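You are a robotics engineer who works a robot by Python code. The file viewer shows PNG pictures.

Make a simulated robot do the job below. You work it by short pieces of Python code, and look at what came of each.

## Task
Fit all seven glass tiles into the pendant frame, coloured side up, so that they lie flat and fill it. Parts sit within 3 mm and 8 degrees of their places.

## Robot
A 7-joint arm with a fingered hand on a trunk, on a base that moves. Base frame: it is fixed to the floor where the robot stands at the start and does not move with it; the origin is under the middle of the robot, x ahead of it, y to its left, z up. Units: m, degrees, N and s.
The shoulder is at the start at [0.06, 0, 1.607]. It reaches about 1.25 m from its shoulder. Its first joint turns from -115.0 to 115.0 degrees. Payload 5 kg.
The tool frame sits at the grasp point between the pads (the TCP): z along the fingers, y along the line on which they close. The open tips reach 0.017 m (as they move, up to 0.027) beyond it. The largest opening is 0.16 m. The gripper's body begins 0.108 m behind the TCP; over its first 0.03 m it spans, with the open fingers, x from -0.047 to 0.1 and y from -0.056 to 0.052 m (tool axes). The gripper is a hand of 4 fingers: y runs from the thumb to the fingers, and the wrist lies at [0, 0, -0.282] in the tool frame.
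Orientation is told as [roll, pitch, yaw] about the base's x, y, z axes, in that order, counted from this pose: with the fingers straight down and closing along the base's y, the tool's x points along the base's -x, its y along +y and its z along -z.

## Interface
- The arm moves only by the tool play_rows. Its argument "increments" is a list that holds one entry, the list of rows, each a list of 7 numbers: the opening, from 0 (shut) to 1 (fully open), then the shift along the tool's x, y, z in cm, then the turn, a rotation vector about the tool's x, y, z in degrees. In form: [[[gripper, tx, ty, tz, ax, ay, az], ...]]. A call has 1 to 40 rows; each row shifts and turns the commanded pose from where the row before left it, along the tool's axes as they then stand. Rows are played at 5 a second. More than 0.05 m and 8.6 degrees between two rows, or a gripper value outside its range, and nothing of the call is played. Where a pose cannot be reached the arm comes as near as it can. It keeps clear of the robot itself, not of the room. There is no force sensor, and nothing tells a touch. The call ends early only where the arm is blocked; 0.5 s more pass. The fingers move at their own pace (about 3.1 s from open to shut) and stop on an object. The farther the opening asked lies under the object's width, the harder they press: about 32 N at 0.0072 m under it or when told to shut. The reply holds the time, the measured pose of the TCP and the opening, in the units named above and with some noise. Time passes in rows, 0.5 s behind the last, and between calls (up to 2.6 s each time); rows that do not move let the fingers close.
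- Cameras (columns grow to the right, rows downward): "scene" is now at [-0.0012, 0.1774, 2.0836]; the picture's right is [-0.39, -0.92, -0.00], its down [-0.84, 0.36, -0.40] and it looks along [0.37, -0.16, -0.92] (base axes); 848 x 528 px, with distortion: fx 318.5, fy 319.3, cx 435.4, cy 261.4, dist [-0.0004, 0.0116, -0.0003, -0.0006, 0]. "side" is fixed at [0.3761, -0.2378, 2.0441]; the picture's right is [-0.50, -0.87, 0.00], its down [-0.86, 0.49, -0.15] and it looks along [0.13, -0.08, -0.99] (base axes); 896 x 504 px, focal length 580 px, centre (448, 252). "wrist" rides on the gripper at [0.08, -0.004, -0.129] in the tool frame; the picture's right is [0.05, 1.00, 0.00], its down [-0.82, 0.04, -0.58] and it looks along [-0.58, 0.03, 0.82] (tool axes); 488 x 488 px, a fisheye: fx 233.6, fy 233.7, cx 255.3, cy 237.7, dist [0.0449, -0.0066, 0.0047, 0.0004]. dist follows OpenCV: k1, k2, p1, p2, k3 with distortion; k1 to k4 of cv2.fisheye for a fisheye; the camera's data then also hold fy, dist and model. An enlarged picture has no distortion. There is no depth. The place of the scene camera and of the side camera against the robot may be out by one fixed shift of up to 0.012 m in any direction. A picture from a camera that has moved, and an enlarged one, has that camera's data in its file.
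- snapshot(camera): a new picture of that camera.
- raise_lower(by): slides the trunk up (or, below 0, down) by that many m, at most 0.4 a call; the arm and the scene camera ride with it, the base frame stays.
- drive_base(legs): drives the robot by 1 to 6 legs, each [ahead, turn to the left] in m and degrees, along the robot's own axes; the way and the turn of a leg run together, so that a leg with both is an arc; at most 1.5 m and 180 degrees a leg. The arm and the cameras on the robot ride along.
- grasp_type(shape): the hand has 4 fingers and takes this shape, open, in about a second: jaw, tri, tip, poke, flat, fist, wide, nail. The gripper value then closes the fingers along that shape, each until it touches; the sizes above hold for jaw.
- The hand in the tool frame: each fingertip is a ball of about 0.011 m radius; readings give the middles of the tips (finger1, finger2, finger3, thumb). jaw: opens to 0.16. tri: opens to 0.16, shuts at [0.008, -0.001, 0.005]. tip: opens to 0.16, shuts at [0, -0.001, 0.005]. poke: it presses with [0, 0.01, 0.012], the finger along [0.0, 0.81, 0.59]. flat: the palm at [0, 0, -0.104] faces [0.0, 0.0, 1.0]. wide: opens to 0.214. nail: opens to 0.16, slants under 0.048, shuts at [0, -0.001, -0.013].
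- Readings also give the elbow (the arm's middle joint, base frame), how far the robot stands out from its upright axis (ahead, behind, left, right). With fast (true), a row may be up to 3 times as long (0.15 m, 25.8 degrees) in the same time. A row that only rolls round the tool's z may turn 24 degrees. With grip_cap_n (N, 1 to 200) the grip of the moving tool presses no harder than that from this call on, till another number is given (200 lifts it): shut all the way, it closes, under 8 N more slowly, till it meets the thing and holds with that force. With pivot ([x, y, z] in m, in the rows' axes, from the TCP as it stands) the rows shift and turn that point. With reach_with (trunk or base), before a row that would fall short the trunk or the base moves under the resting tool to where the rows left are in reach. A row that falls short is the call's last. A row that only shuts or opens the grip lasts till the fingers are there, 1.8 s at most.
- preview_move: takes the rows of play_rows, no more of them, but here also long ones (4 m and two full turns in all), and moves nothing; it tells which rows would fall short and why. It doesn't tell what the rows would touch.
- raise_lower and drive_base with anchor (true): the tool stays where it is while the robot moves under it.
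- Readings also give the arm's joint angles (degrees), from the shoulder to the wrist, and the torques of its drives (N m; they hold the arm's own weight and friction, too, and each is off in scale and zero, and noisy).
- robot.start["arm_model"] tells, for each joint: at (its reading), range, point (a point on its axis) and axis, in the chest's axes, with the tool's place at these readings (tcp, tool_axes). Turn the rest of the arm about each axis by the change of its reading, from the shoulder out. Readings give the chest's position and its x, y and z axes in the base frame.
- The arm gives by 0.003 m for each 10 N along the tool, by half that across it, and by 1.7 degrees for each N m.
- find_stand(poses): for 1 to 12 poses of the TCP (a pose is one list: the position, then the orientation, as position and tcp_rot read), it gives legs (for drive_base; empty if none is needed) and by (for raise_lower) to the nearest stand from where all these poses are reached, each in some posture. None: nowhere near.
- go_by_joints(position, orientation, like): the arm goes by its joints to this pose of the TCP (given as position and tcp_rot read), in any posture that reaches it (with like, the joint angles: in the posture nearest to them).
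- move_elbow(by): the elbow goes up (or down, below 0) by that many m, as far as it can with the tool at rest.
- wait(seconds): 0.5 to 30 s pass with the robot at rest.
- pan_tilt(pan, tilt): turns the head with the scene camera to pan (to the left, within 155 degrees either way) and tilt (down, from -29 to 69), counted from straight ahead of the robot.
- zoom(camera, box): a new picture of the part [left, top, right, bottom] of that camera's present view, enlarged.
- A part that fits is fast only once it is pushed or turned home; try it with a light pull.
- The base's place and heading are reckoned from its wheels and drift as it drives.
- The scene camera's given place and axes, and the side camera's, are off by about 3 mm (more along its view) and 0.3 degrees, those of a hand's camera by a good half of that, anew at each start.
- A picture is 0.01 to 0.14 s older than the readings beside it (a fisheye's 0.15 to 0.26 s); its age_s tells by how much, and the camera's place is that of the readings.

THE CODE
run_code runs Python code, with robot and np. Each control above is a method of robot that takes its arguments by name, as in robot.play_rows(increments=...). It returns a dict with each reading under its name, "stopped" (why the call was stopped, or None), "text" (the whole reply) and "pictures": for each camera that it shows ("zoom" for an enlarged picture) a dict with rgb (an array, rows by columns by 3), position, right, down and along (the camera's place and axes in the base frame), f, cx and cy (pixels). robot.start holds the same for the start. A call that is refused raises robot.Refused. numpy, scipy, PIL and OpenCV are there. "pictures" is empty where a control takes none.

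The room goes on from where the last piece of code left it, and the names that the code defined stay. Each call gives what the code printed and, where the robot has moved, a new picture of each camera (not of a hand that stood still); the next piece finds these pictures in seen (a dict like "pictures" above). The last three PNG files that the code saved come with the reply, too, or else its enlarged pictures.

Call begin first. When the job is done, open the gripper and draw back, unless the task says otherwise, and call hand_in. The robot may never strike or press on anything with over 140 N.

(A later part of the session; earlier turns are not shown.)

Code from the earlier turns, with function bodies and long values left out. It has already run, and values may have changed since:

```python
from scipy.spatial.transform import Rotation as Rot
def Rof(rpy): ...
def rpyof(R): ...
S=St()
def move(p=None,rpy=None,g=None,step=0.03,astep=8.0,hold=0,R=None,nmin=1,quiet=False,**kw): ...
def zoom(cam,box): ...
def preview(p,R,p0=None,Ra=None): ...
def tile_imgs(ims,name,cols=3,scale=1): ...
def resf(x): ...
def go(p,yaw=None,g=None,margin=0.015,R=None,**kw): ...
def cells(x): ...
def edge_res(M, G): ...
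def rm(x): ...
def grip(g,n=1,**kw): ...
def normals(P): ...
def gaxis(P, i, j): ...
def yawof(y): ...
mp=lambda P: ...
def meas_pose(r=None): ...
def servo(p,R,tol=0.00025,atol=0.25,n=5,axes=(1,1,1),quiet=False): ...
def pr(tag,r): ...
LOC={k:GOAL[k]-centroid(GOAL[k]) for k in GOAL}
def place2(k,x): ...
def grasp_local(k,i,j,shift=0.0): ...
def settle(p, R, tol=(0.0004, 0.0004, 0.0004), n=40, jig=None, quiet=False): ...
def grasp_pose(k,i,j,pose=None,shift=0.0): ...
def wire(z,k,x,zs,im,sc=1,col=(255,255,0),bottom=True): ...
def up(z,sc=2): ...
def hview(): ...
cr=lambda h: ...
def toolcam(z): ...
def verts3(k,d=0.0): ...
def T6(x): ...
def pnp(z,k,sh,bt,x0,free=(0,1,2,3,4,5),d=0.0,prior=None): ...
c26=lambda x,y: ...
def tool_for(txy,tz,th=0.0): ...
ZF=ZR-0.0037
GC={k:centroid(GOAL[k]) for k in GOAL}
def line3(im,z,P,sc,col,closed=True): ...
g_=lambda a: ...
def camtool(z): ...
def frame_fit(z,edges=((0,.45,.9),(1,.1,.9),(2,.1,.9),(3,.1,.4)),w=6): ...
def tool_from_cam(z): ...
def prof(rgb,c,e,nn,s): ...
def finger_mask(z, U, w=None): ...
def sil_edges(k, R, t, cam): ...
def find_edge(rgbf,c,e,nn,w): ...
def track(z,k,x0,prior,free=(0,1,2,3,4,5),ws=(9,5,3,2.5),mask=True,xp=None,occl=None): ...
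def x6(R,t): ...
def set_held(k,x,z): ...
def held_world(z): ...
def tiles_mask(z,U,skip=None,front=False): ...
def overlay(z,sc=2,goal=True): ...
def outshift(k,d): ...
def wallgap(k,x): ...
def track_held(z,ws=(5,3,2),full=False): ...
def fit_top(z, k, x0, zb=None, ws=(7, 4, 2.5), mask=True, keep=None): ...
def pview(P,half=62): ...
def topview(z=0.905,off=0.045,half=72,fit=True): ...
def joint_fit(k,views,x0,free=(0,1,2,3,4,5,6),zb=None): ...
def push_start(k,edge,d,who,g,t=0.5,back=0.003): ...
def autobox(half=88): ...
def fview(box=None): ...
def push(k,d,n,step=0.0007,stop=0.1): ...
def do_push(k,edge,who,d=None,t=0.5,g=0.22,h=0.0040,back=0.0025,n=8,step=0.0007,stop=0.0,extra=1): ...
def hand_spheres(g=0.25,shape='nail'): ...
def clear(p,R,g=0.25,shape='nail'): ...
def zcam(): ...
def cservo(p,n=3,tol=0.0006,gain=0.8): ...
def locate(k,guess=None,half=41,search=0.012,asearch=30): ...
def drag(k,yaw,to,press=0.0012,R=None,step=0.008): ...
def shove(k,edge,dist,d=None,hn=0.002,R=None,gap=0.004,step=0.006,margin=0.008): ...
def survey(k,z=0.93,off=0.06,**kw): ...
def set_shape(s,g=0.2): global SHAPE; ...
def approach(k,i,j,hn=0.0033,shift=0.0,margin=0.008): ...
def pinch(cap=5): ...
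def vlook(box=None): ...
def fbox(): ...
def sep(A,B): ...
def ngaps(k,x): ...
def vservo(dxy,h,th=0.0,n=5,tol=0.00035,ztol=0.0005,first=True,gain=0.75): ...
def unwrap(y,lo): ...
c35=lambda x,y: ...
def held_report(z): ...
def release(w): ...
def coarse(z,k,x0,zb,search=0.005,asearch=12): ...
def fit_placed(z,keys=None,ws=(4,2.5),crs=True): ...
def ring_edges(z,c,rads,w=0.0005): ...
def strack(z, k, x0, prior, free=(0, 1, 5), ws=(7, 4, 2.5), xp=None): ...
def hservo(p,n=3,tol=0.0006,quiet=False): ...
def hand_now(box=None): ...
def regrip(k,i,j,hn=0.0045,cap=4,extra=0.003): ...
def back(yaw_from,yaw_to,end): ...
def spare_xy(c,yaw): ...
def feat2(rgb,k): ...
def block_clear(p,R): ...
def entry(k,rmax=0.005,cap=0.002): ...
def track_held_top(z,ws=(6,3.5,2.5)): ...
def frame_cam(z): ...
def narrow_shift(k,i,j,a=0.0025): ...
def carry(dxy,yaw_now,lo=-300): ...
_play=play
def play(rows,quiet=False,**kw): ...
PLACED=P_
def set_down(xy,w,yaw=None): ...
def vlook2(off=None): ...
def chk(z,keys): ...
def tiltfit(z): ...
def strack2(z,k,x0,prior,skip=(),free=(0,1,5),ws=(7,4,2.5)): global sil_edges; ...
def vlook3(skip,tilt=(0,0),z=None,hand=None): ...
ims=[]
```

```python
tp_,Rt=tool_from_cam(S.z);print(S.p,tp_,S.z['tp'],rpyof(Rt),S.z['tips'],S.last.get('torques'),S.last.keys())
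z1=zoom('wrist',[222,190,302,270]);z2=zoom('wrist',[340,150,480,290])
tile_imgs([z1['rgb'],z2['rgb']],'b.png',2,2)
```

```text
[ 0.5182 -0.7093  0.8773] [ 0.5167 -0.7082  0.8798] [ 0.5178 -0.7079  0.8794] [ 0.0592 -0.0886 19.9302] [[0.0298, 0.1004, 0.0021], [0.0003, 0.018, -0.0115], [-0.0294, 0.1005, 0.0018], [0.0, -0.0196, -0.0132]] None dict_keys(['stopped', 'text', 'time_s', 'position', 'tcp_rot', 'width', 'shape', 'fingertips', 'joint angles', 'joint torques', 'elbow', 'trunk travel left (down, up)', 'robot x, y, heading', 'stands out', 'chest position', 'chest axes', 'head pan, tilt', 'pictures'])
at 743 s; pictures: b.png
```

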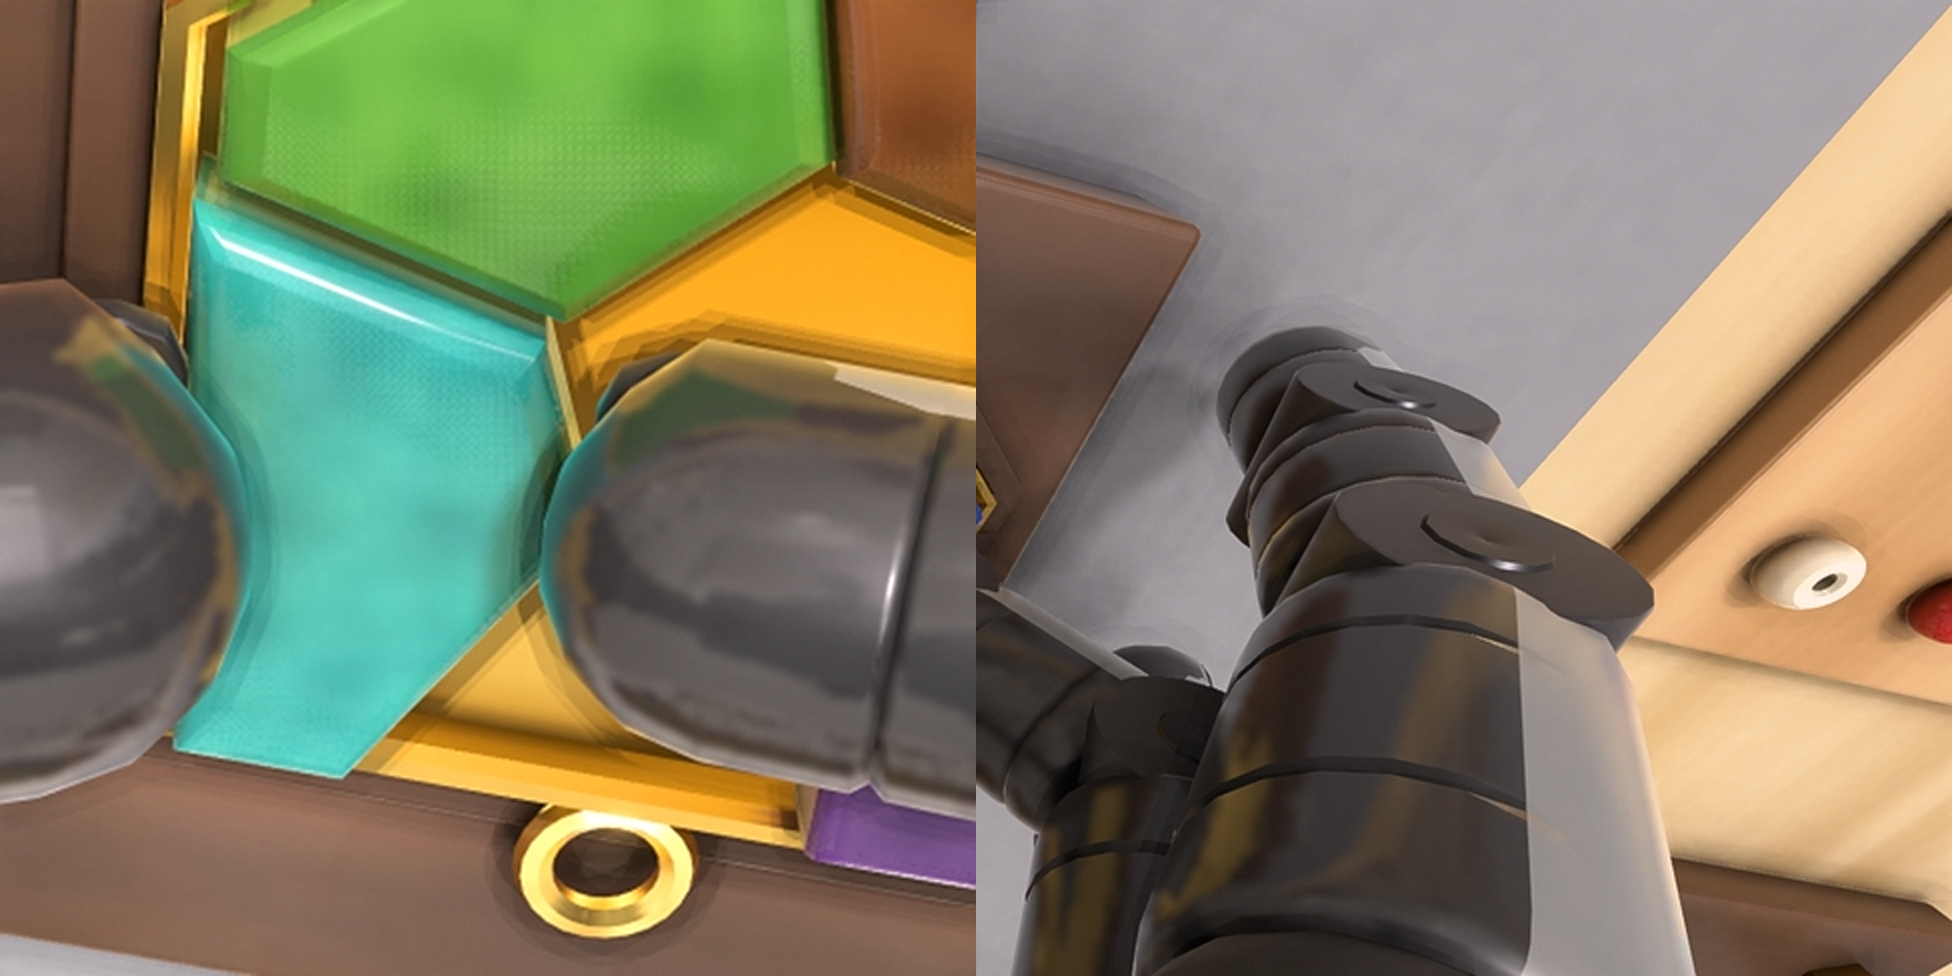

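```python
move(S.p+[0,0,0.001],hold=1,quiet=True);x=vlook3((2,),(-0.3,-2.5));ims=[overlay(S.z,1.5)]
g3=wallgap('teal',x)[1]
if g3>1.0:
    move(S.p+[0.0005,0.0001,0],hold=1,quiet=True);x=vlook3((2,),(-0.3,-2.5));ims.append(overlay(S.z,1.5))
tile_imgs(ims,'b.png',2)
```

```text
tile d [-0.84 -0.81] h 3.35 th 1.4 gaps [-0.12, 1.69] {'green': -1.55} | hand [-3.2 -2.8  3.8] w 0.0134 0.23 41 0.05
tile d [-0.58 -0.22] h 3.06 th 1.5 gaps [0.34, 1.32] {'green': -1.32} | hand [-3.1 -2.8  3.8] w 0.0134 0.21 41 0.05
at 745 s; pictures: scene, wrist, side, b.png
```

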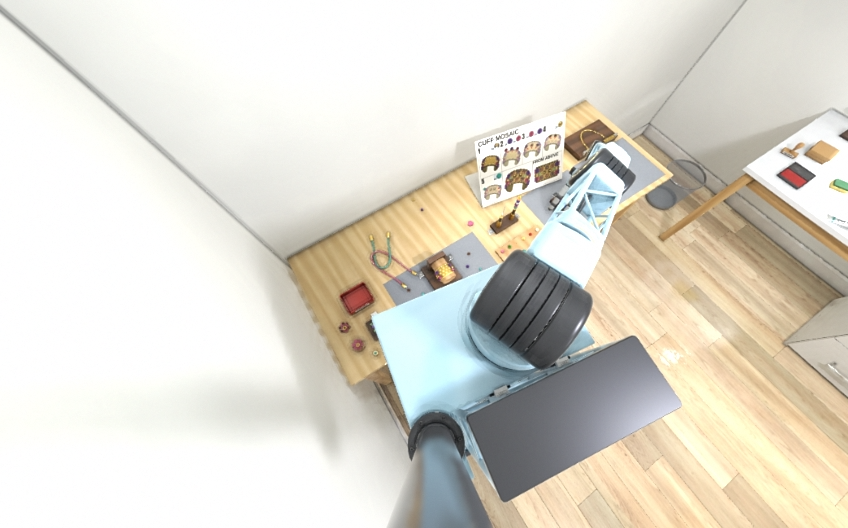

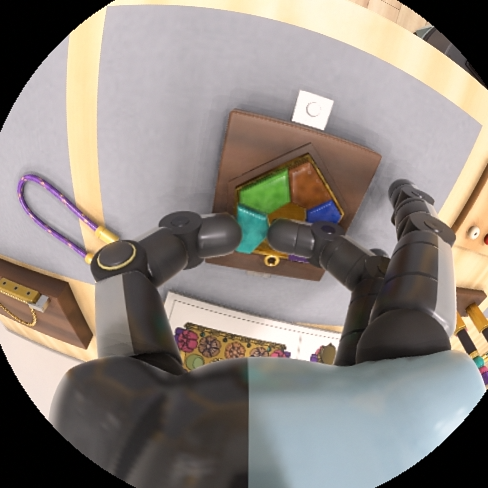

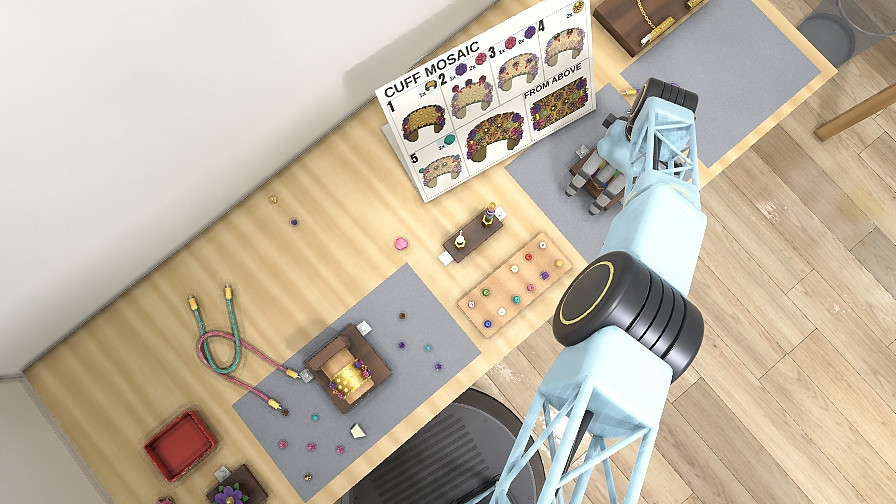

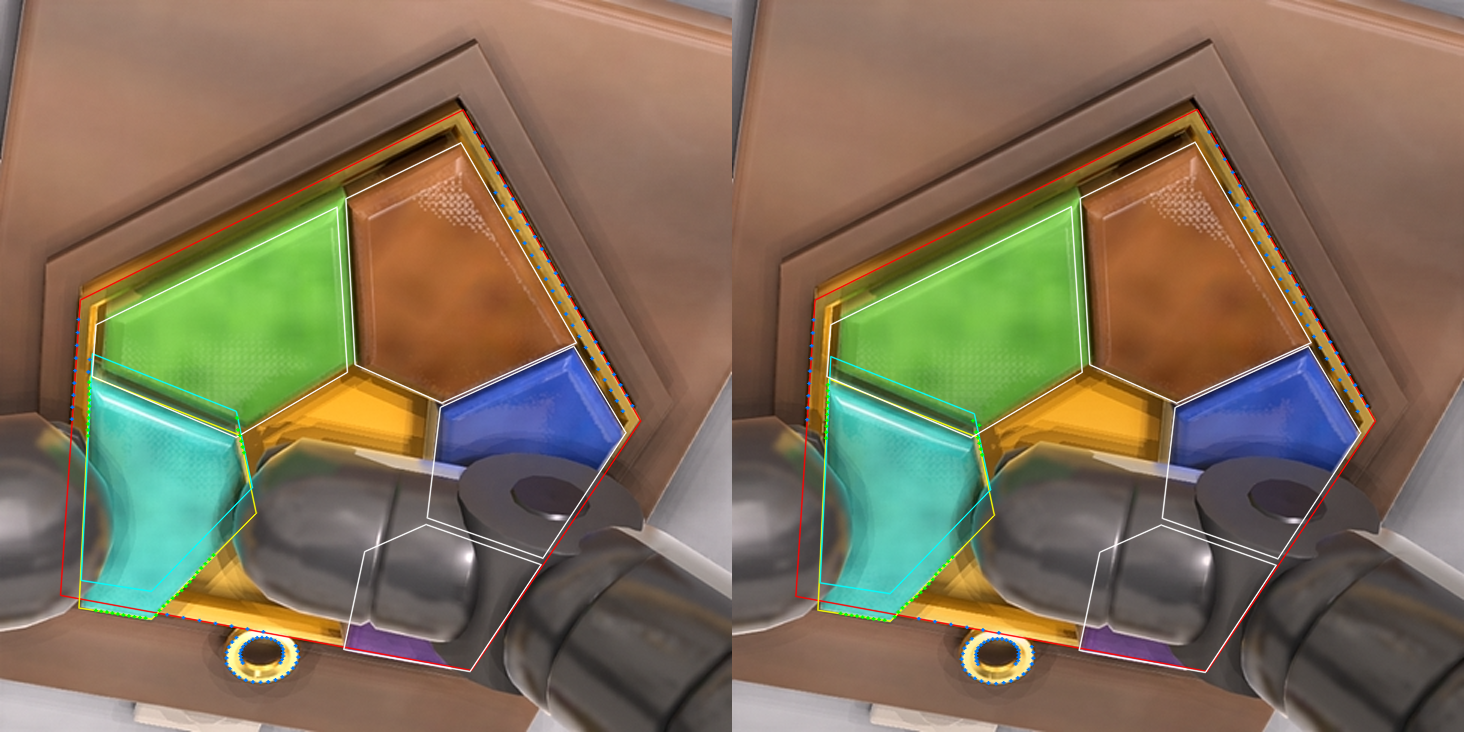

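```python
move(S.p+[0.0006,0.0002,-0.0006],hold=1,quiet=True);x=vlook3((2,),(-0.3,-2.5));im0=overlay(S.z,2)
if min(wallgap('teal',x))>0.05:
    release(0.0207)
    z=topview(0.905,0.03);tile_imgs([im0,overlay(z,2)],'b.png',2)
else: tile_imgs([im0],'b.png',1)
```

```text
tile d [-0.58 -0.17] h 3.02 th 1.6 gaps [0.39, 1.31] {'green': -1.33} | hand [-3.  -2.8  3.8] w 0.0133 0.18 41 0.05
g 0.14812499999999998 w 0.0229 [[0.0302, 0.1241, -0.0145], [0.0003, 0.0215, -0.0109], [-0.03, 0.1219, -0.0124], [-0.0001, -0.0247, -0.0139]] t 748.3
(array([46, 35, 27, 21,  2, 47]), 0.03, array([-1.73, -0.4 , -0.16]), 3.32)
purple d [0.54 0.97] th -0.2 gaps [0.15, -0.09] {'blue': 0.64} [0.06, 0.17, 0.24, 0.09, 0.13]
green d [-1.3   0.03] th 0.7 gaps [-0.16, 1.28] {'brown': -0.51, 'teal': 0.39} [-0.02, 0.31, 0.08, 0.04, 0.09]
brown d [-2.32 -0.68] th -0.2 gaps [-0.81, -1.15] {'green': -0.45, 'blue': 1.55} [0.0, 0.01, -0.11, 0.03, -0.34]
blue d [-0.42  0.33] th 0.9 gaps [0.32, 0.28] {'purple': 0.58, 'brown': 1.5} [0.07, 0.23, 0.12, 0.09, 0.1]
teal d [0.27 0.37] th 3.1 gaps [0.19, 0.2] {'green': 1.09} [0.09, -0.02, 0.1, 0.07, 0.11]
at 752 s; pictures: scene, wrist, side, b.png
```

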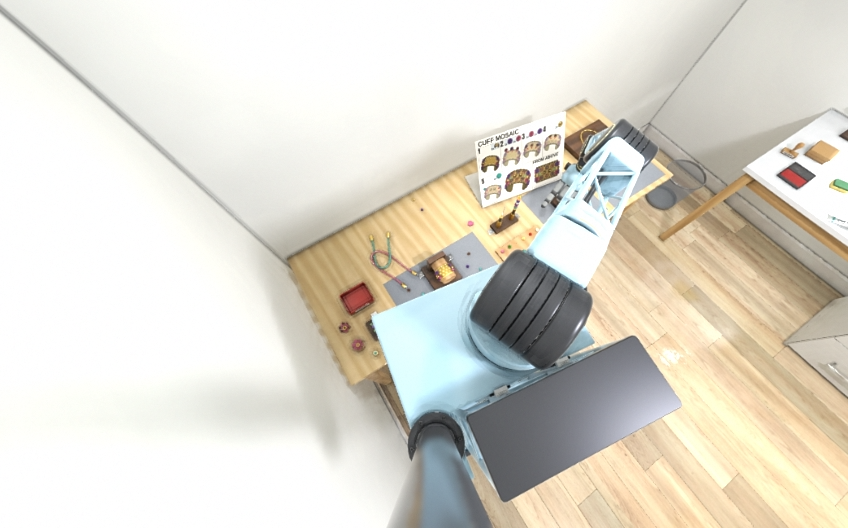

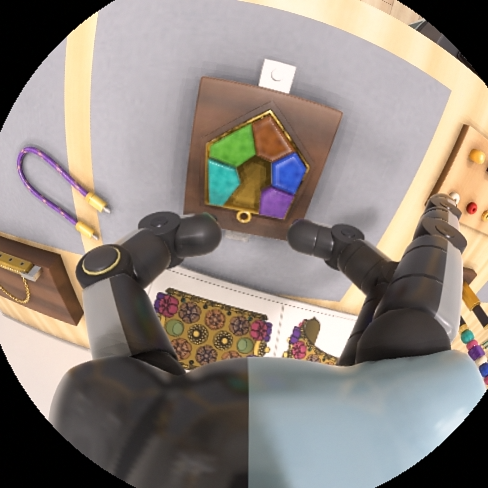

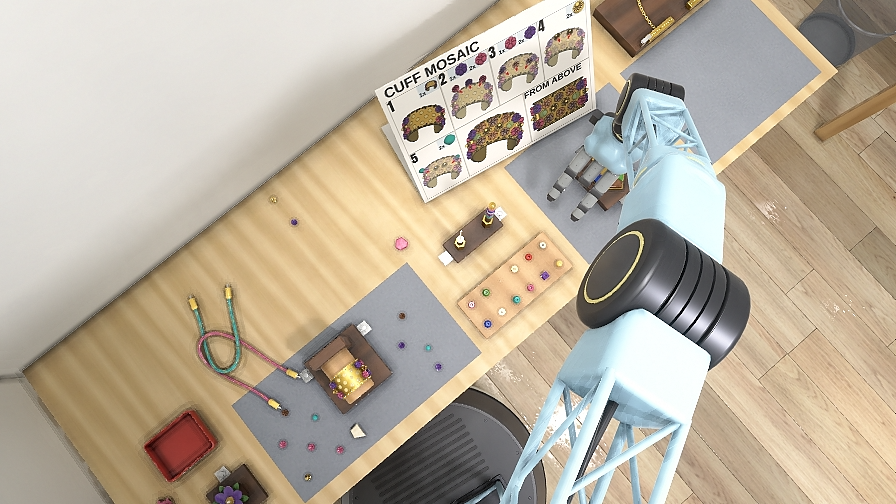

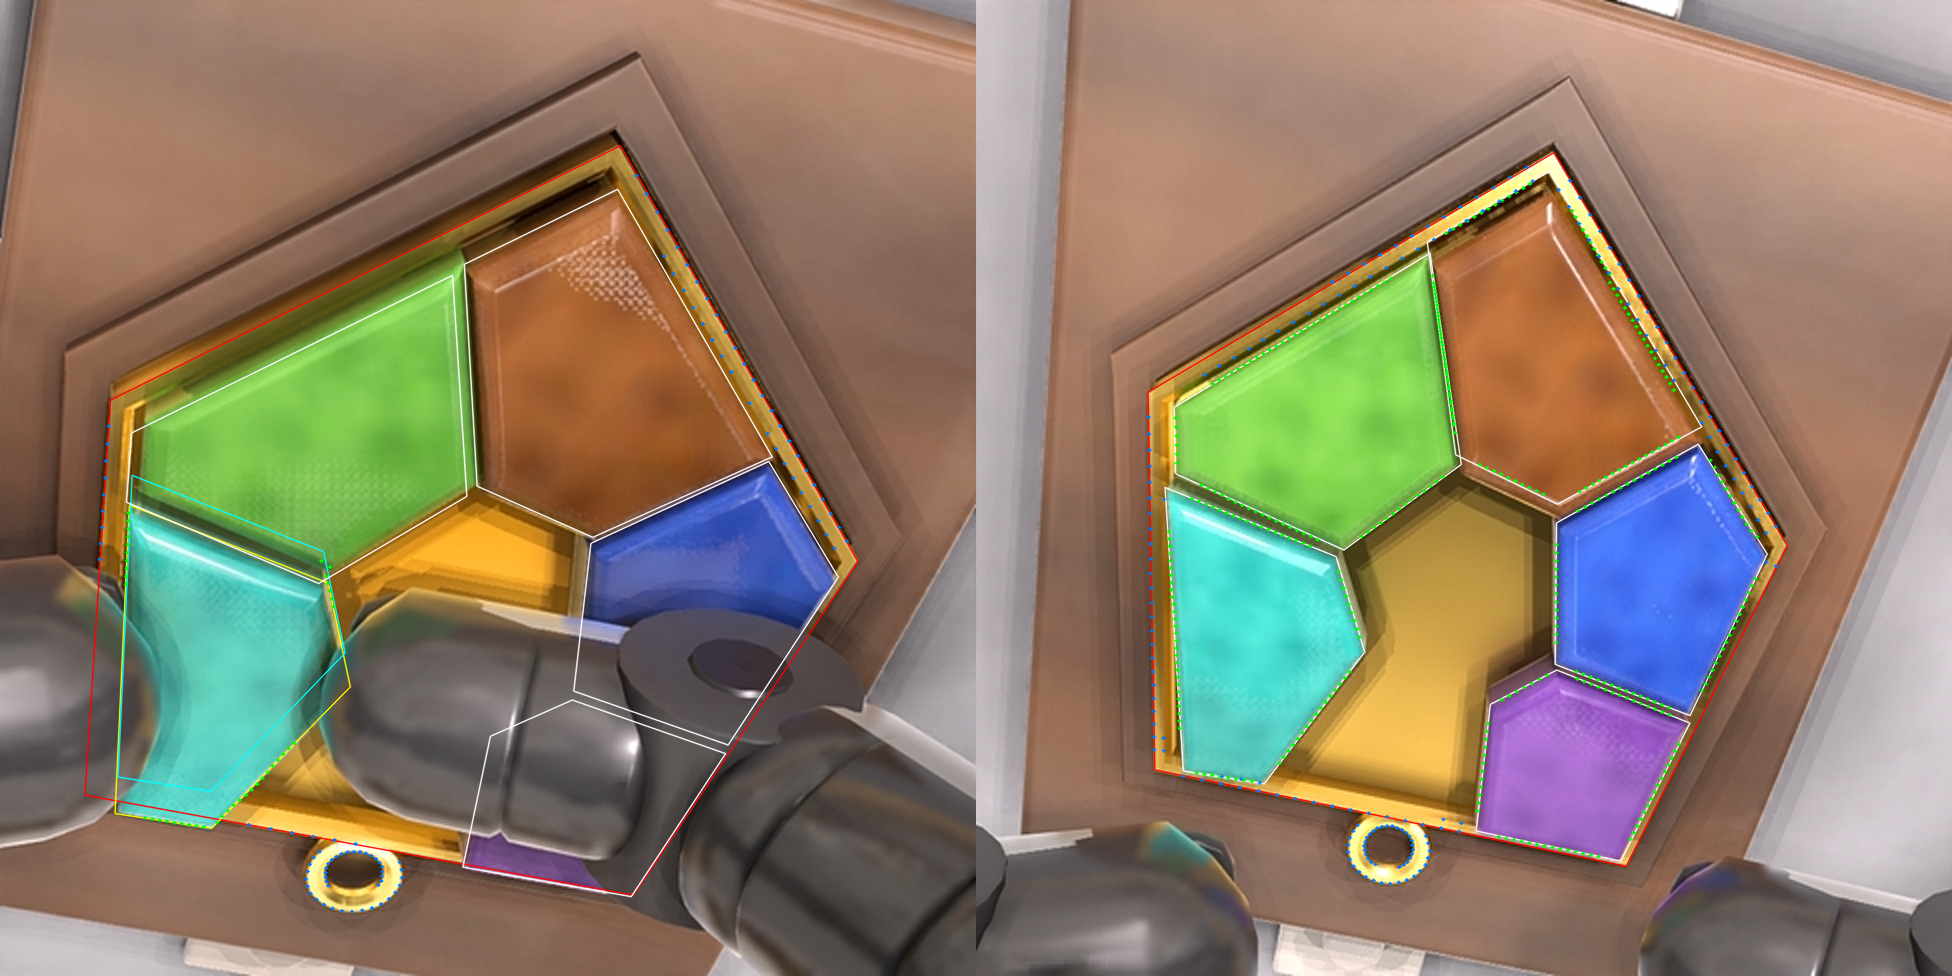

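```python
PLACED['brown']=np.r_[GC['brown']+[-0.00117,-0.00012],ZF,0,0,0]
c,yaw,d=push_start('teal',1,-normals(place2('teal',PLACED['teal'][[0,1,5]]))[1],'finger',0.22,0.35,0.0025);print(c,yaw,d,block_clear(np.r_[c,ZF+0.004],Rof([0,0,yaw])))
P=place2('teal',PLACED['teal'][[0,1,5]]);print(P)
z=do_push('teal',1,'finger',t=0.35,h=0.0045,n=7,stop=0.05)
tile_imgs([overlay(z,2)],'b.png',1)
```

```text
[ 0.5246 -0.7132] 36.740300937840104 [ 0.5982 -0.8014] -0.0081
[[ 0.5383 -0.7019]
 [ 0.5171 -0.6964]
 [ 0.5078 -0.7034]
 [ 0.5079 -0.7232]
 [ 0.5405 -0.7116]]
push yaw 37
  hand err [-1.1   0.28 16.9 ] (array([ 5,  0, 41, 24,  0, 43]), 0.02, array([-0.44, -0.8 , -0.01]), 3.26)
  hand err [-1.66 -0.   17.87] (array([14,  0, 41, 24,  0, 44]), 0.02, array([-0.9 , -1.02,  1.08]), 3.23)
  hand err [-1.26  0.22 17.15] (array([11,  0, 41, 24,  0, 43]), 0.02, array([-0.51, -0.87,  0.23]), 3.23)
  hand [ 1.44 -4.08 22.39] 0.0351 teal d [0.33 0.38] th 2.9 gaps [0.25, 0.16] {'green': 1.17} [0.03, -0.16, 0.09, 0.01, 0.11]
  hand [ 1.42 -4.07 22.38] 0.0351 teal d [0.34 0.39] th 2.9 gaps [0.24, 0.14] {'green': 1.17} [0.04, -0.16, 0.09, 0.0, 0.11]
  hand [ 1.43 -4.06 22.38] 0.0351 teal d [0.33 0.39] th 2.9 gaps [0.24, 0.15] {'green': 1.16} [0.04, -0.16, 0.09, 0.01, 0.12]
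  hand [ 1.49 -4.08 22.25] 0.0351 teal d [0.33 0.39] th 2.9 gaps [0.25, 0.15] {'green': 1.17} [0.04, -0.15, 0.09, 0.0, 0.11]
  hand [ 1.44 -4.08 22.41] 0.0351 teal d [0.34 0.39] th 2.9 gaps [0.26, 0.15] {'green': 1.17} [0.04, -0.16, 0.09, 0.01, 0.12]
  hand [ 1.42 -4.07 22.38] 0.0351 teal d [0.34 0.39] th 2.9 gaps [0.25, 0.15] {'green': 1.17} [0.05, -0.15, 0.09, 0.0, 0.11]
  hand [ 1.43 -4.06 22.37] 0.0351 teal d [0.33 0.39] th 2.9 gaps [0.24, 0.15] {'green': 1.16} [0.05, -0.15, 0.09, 0.01, 0.12]
at 767 s; pictures: scene, wrist, side, b.png
```

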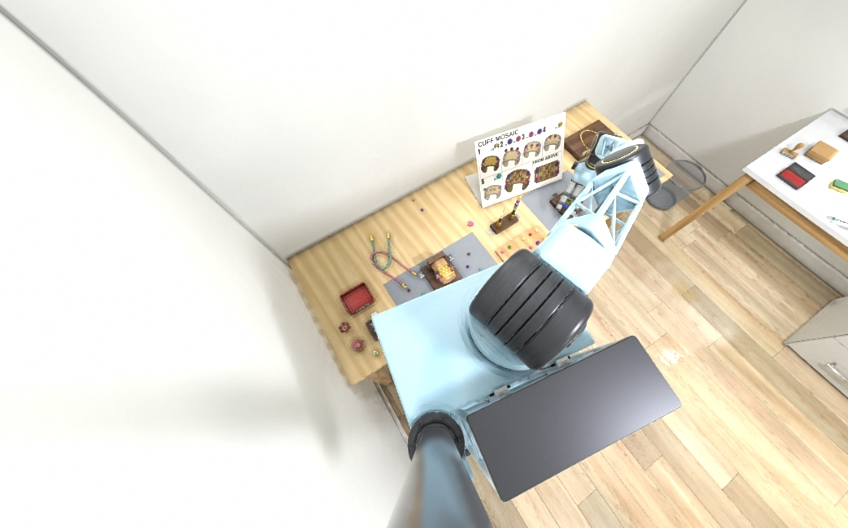

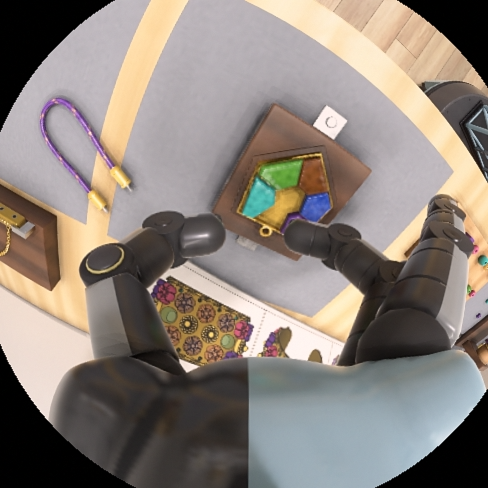

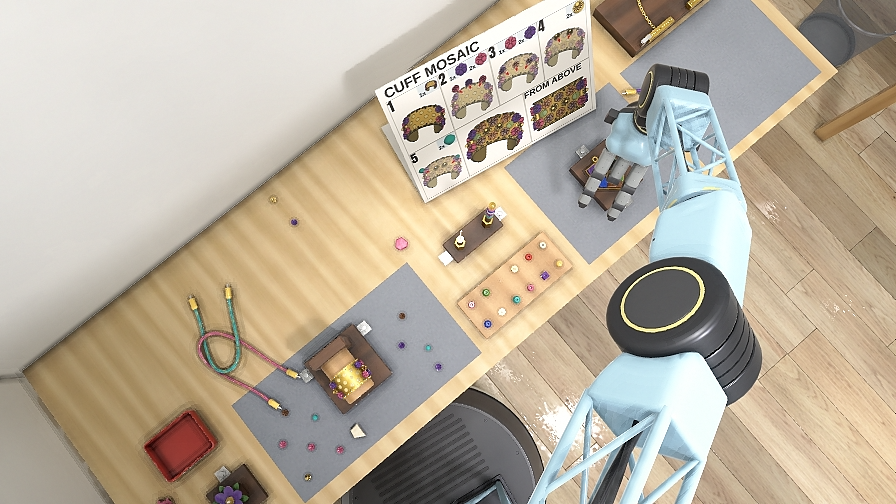

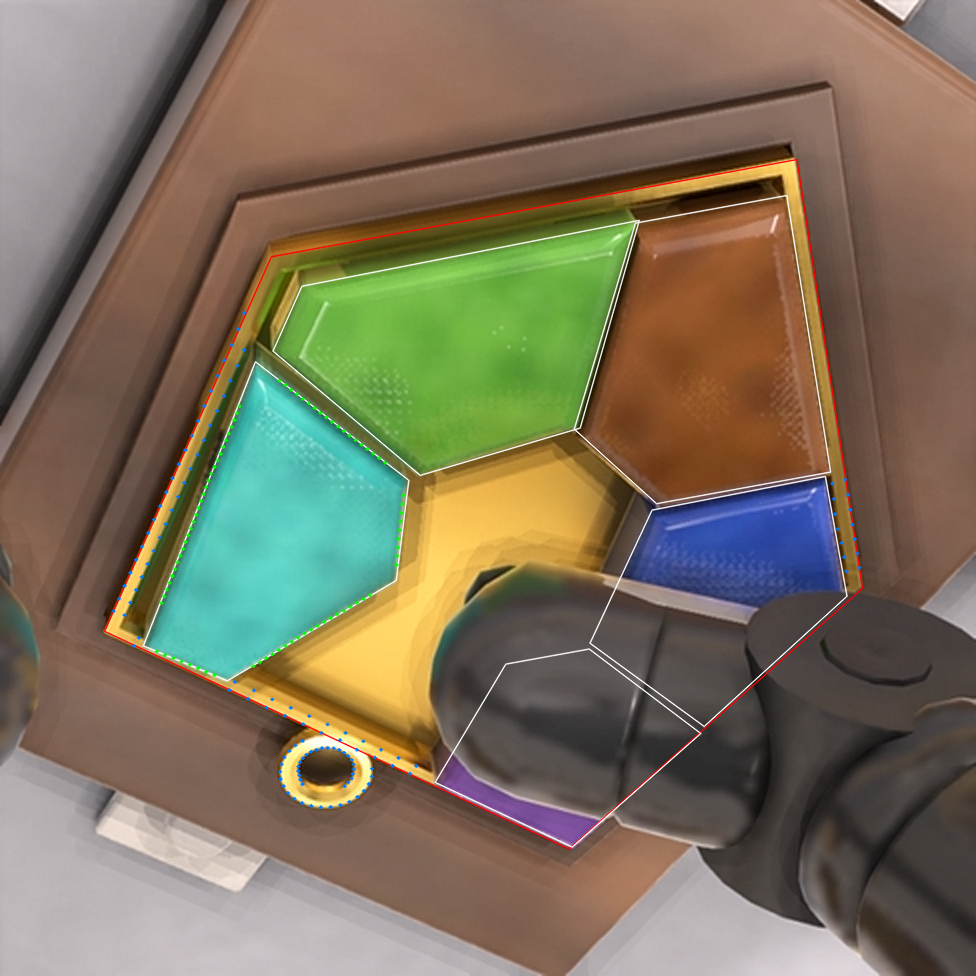

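```python
r=robot.wait(seconds=0.5);print(r['text']);print(S.p,rpyof(S.R))
print(preview(np.r_[c,ZF+0.0045],S.R)['text'])
```

```text
time_s: 767.2
position: [0.5227, -0.7126, 0.9211]
tcp_rot: [0.0, 0.0, 36.6]
width: 0.0351
shape: nail
fingertips: [[0.0303, 0.1248, -0.0154], [-0.0001, 0.0278, -0.0121], [-0.0294, 0.1228, -0.0128], [0.0006, -0.0296, -0.0132]]
joint angles: [67.6, 102.8, 36.0, 34.1, -47.3, 51.1, -169.1]
joint torques: [1.26, -48.61, 11.09, -9.32, -0.75, 0.1, -0.18]
elbow: [0.2648, -0.4304, 1.4693]
trunk travel left (down, up): [-0.966, 0.024]
robot x, y, heading: [-0.001, 0.0003, -0.2]
stands out: [0.591, 0.31, 0.35, 0.797]
chest position: [0.0013, -0.0008, 1.6138]
chest axes: [[1.0, 0.0, -0.0001], [0.0, 1.0, 0.0003], [0.0001, -0.0003, 1.0]]
head pan, tilt: [-23.2, 66.2]
[ 0.5231 -0.7127  0.9211] [ 0.      0.     36.7403]
would fall short: row 1 (row 1: the arm would meet the robot's body; short by 0.017 m and 0.0 degrees; the last pose is in reach with the trunk moved by -0.05 m; with reach_with the robot looks for a place from which the rows are in reach)
fingertips at the last pose, as now bent (base frame): [[0.426, -0.63, 0.892], [0.508, -0.69, 0.889], [0.475, -0.596, 0.89], [0.543, -0.737, 0.891]]
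at 767 s; pictures: scene, wrist, side
```

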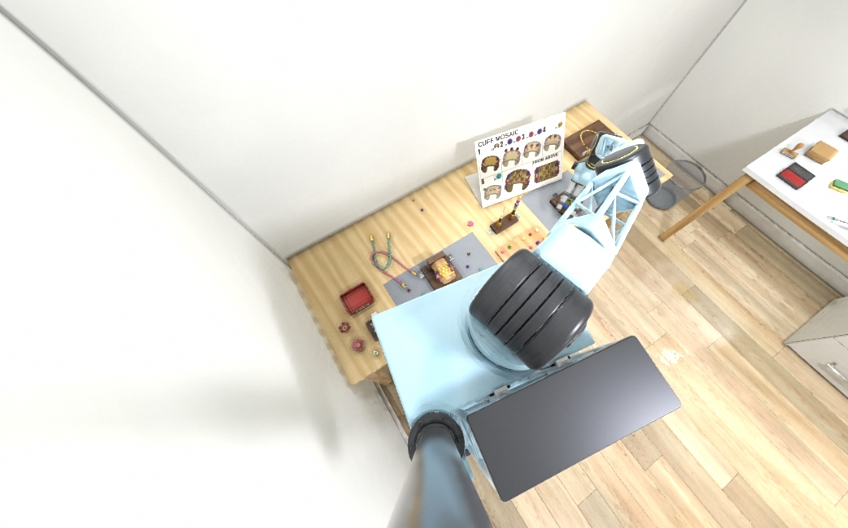

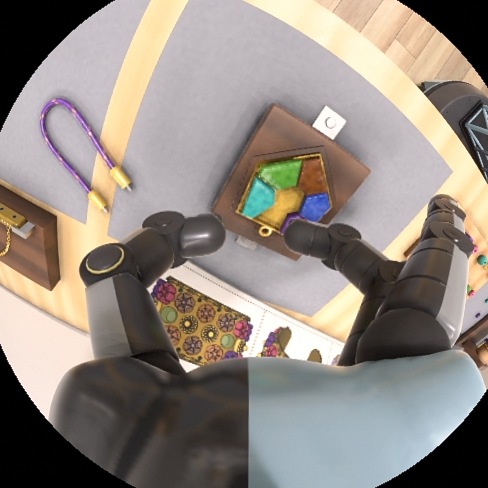

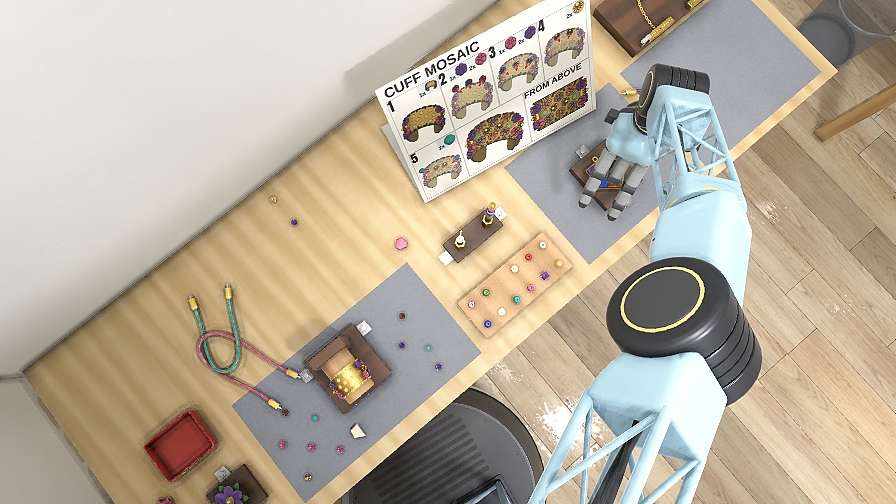

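```python
_play0=_play
def _play(rows,quiet=False,**kw):
    r=_play0(rows,quiet=quiet,**kw)
    L=[l for l in r['text'].split('\n') if 'short' in l]
    if L: print('!!',L[0][:200])
    return r
go([0.50,-0.69,0.95],quiet=True)
go([0.49,-0.69,0.97],-55,quiet=True);go([0.50,-0.69,0.95],-143,quiet=True)
z=topview(0.905,0.03);ims=[overlay(z,2)]
dd=-normals(place2('teal',PLACED['teal'][[0,1,5]]))[1]
c,yaw,d=push_start('teal',1,dd,'thumb',0.22,0.35,0.0025);R=Rof([0,0,yaw]);print(c,yaw,block_clear(np.r_[c,ZF+0.004],R),clear(np.r_[c,ZF+0.004],R),preview(np.r_[c,ZF+0.002],R)['text'][:200])
tile_imgs(ims,'b.png',1)
```

```text
(array([ 3,  0, 36, 48, 48, 49]), 0.02, array([-2.28, -0.74,  0.51]), 3.84)
purple d [1.06 1.14] th 0.5 gaps [-0.44, -0.29] {'blue': 1.18} [0.34, 0.27, 0.05, 0.09, 0.4]
green d [-1.33 -0.14] th 0.4 gaps [-0.19, 1.13] {'brown': -0.38, 'teal': 1.15} [-0.01, 0.11, -0.03, 0.07, 0.03]
brown d [-0.76  0.26] th -0.0 gaps [0.08, 0.59] {'green': -0.27, 'blue': -0.18} [0.06, 0.04, 0.13, 0.04, 0.1]
blue d [-0.6  0.3] th 0.1 gaps [0.53, 0.21] {'purple': 1.32, 'brown': -0.16} [0.06, 0.08, 0.12, 0.32, 0.28]
teal d [0.4  0.26] th 2.4 gaps [0.26, 0.16] {'green': 1.27} [0.08, 0.1, 0.18, 0.07, 0.17]
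[ 0.5255 -0.7145] -143.939041101242 0.0511 {'post': np.float64(0.19814302826634525), 'cuff': np.float64(0.5520151953841606), 'card': np.float64(0.04233705345973768), 'wall': np.float64(0.33482958941839563), 'beads': np.float64(0.13480406821771163)} would fall short: row 2 (row 2: the arm would meet the robot's body; short by 0.009 m and 0.0 degrees; the last pose is in reach with the trunk moved by -0.05 m; with reach_with the robot looks for a
at 775 s; pictures: scene, wrist, side, b.png
```

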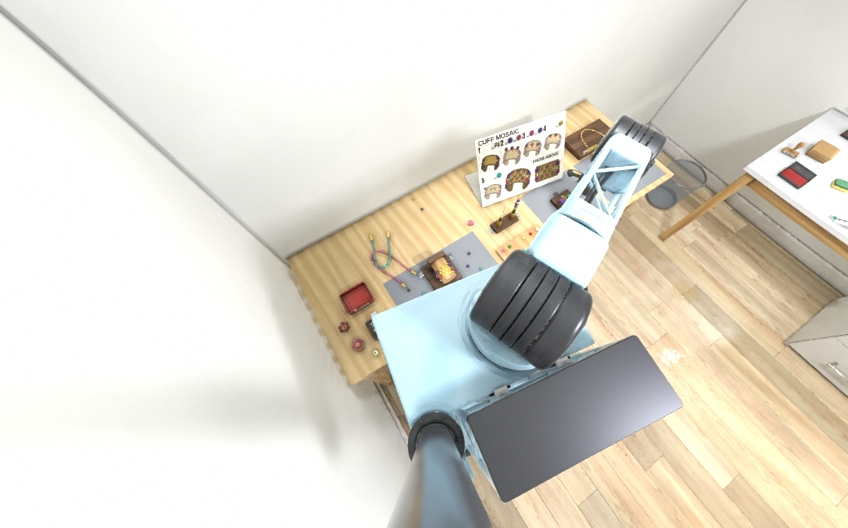

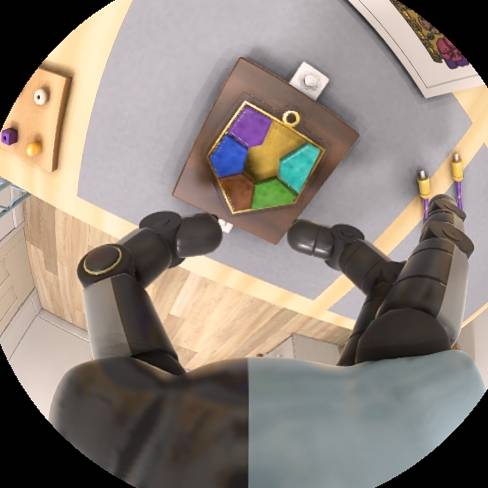

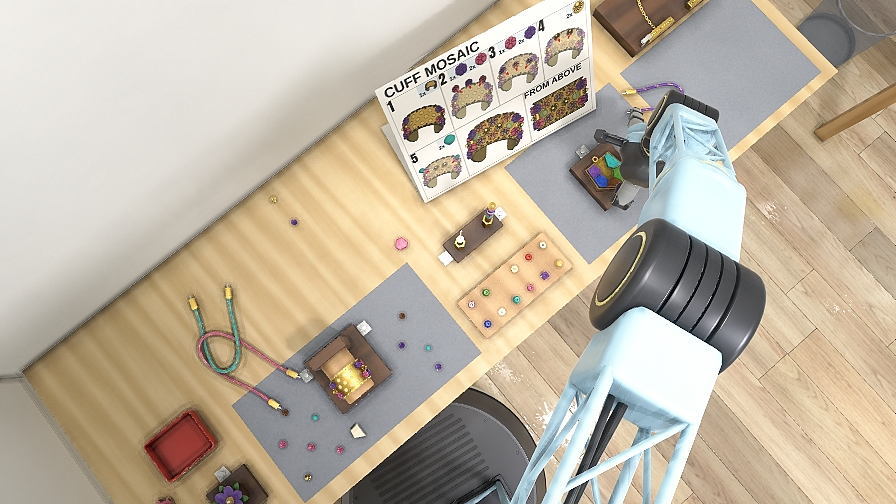

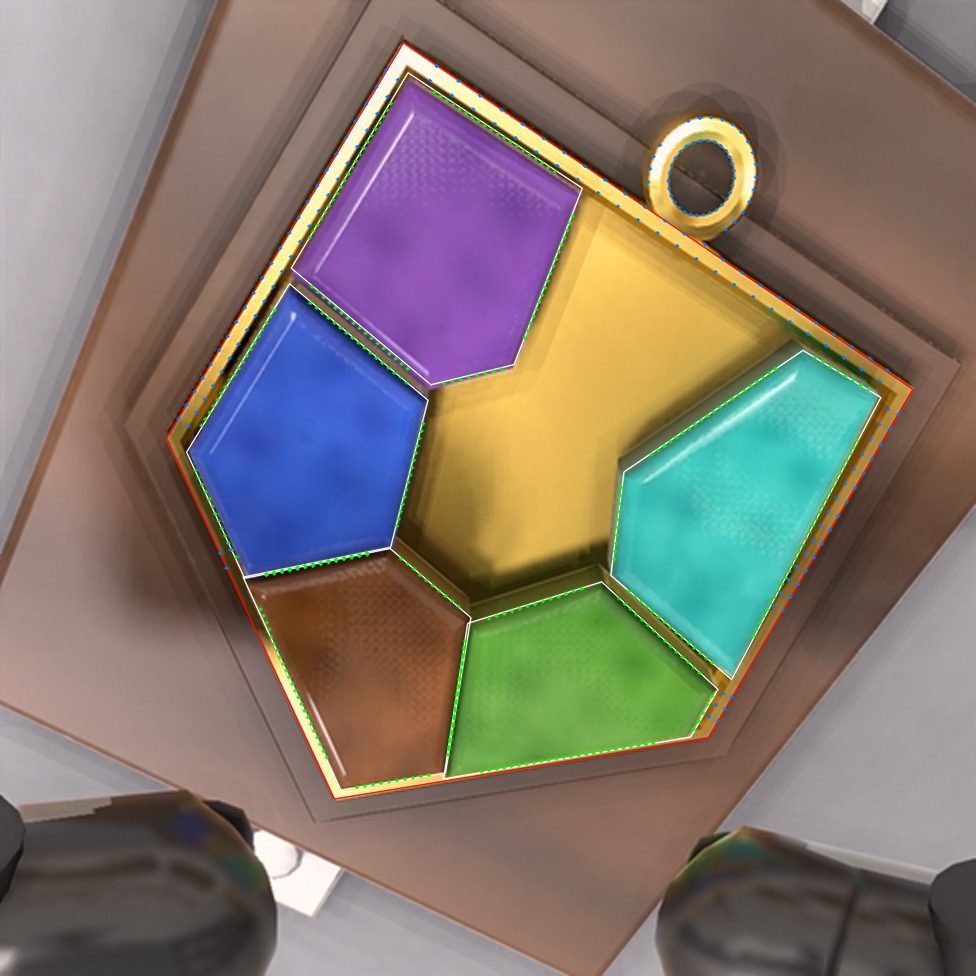

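```python
go([0.49,-0.68,1.02],quiet=True)
p0=S.p.copy();r0=robot.wait(seconds=0.5)
r=robot.raise_lower(by=-0.06);r=robot.wait(seconds=0.5);print(r0['position'],r['position'],r['tcp_rot'],r['chest position'],p0)
S.p=p0+[0,0,r['chest position'][2]-r0['chest position'][2]]
print(S.p,preview(np.r_[c,ZF+0.001],R)['text'][:200])
```

```text
[0.4897, -0.6807, 1.0182] [0.4914, -0.6805, 0.9587] [0.0, -0.1, -143.1] [0.0013, 0.0009, 1.5552] [ 0.49 -0.68  1.02]
[ 0.49   -0.68    0.9606] every row is in reach
fingertips at the last pose, as now bent (base frame): [[0.623, -0.799, 0.887], [0.543, -0.739, 0.884], [0.573, -0.832, 0.885], [0.507, -0.689, 0.886]]
at 779 s; pictures: scene, wrist, side
```

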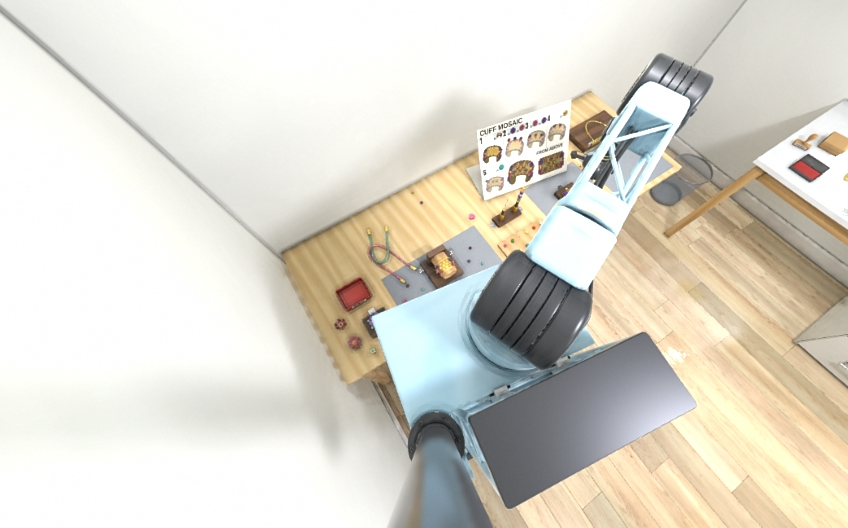

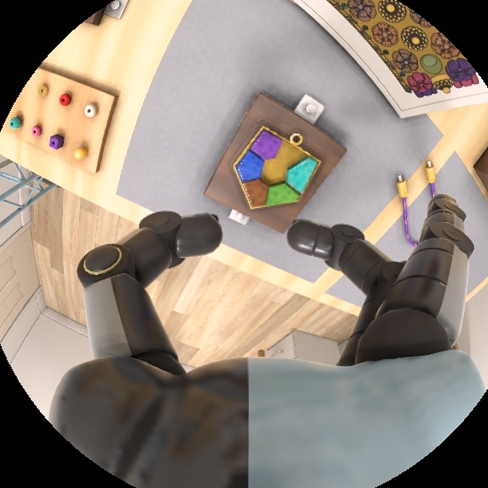

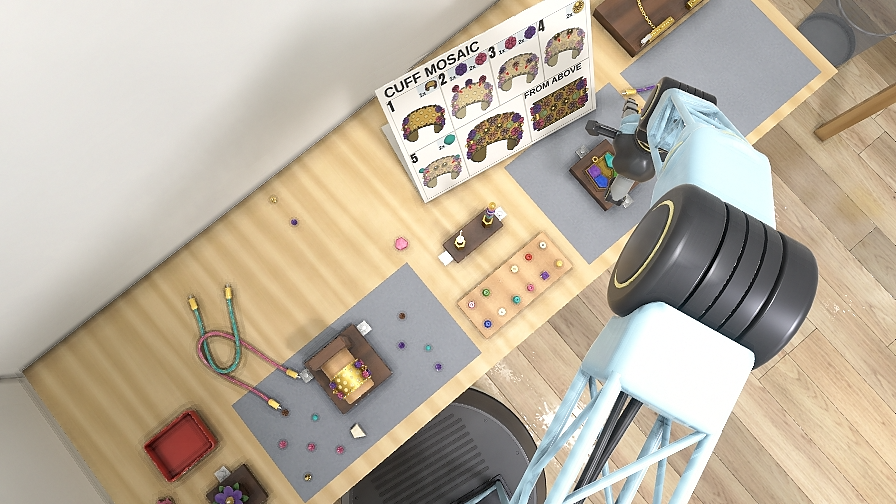

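```python
z=do_push('teal',1,'thumb',t=0.35,h=0.0045,n=7,stop=0.05)
tile_imgs([overlay(z,2)],'b.png',1)
```

```text
push yaw -144
  hand err [-0.77 -0.36  7.12] (array([ 0,  0, 45, 22, 22, 46]), 0.02, array([-0.22,  0.19,  1.68]), 3.69)
  hand err [-0.62  0.11  1.18] (array([ 0,  0, 44, 22, 18, 46]), 0.02, array([-1.22, -0.79,  0.65]), 3.59)
  hand err [-0.54 -0.41  0.63] (array([ 0,  0, 44, 22, 18, 46]), 0.02, array([-1.24, -0.81,  0.8 ]), 3.55)
  hand [ 3.44 -5.99  4.8 ] 0.0344 teal d [-0.21  0.16] th 3.3 gaps [0.07, 0.68] {'green': 0.59} [0.22, None, 0.03, 0.08, -0.23]
  hand [ 4.5  -6.64  4.46] 0.0344 teal d [-0.01  0.03] th 3.1 gaps [-0.06, 0.53] {'green': 0.8} [0.22, None, 0.02, 0.12, -0.18]
  hand [ 4.46 -6.64  4.5 ] 0.0344 teal d [-0.    0.04] th 3.1 gaps [-0.06, 0.52] {'green': 0.81} [0.2, None, 0.02, 0.12, -0.26]
  hand [ 4.95 -7.37  4.66] 0.0344 teal d [ 0.52 -0.74] th -0.1 gaps [0.0, 0.48] {'green': 1.5} [0.08, None, 0.0, 0.05, -0.27]
  hand [ 5.   -7.45  4.73] 0.0344 teal d [ 0.52 -0.76] th -0.1 gaps [-0.02, 0.49] {'green': 1.5} [0.08, None, 0.0, 0.05, -0.27]
  hand [ 5.94 -7.88  4.61] 0.035 teal d [ 0.17 -1.2 ] th 0.2 gaps [-0.4, 0.88] {'green': 1.25} [-0.0, None, -0.02, 0.01, -0.04]
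  hand [ 6.55 -8.16  4.85] 0.0353 teal d [ 0.19 -1.24] th 0.2 gaps [-0.42, 0.88] {'green': 1.25} [-0.06, None, -0.07, -0.01, 0.03]
at 795 s; pictures: scene, wrist, side, b.png
```

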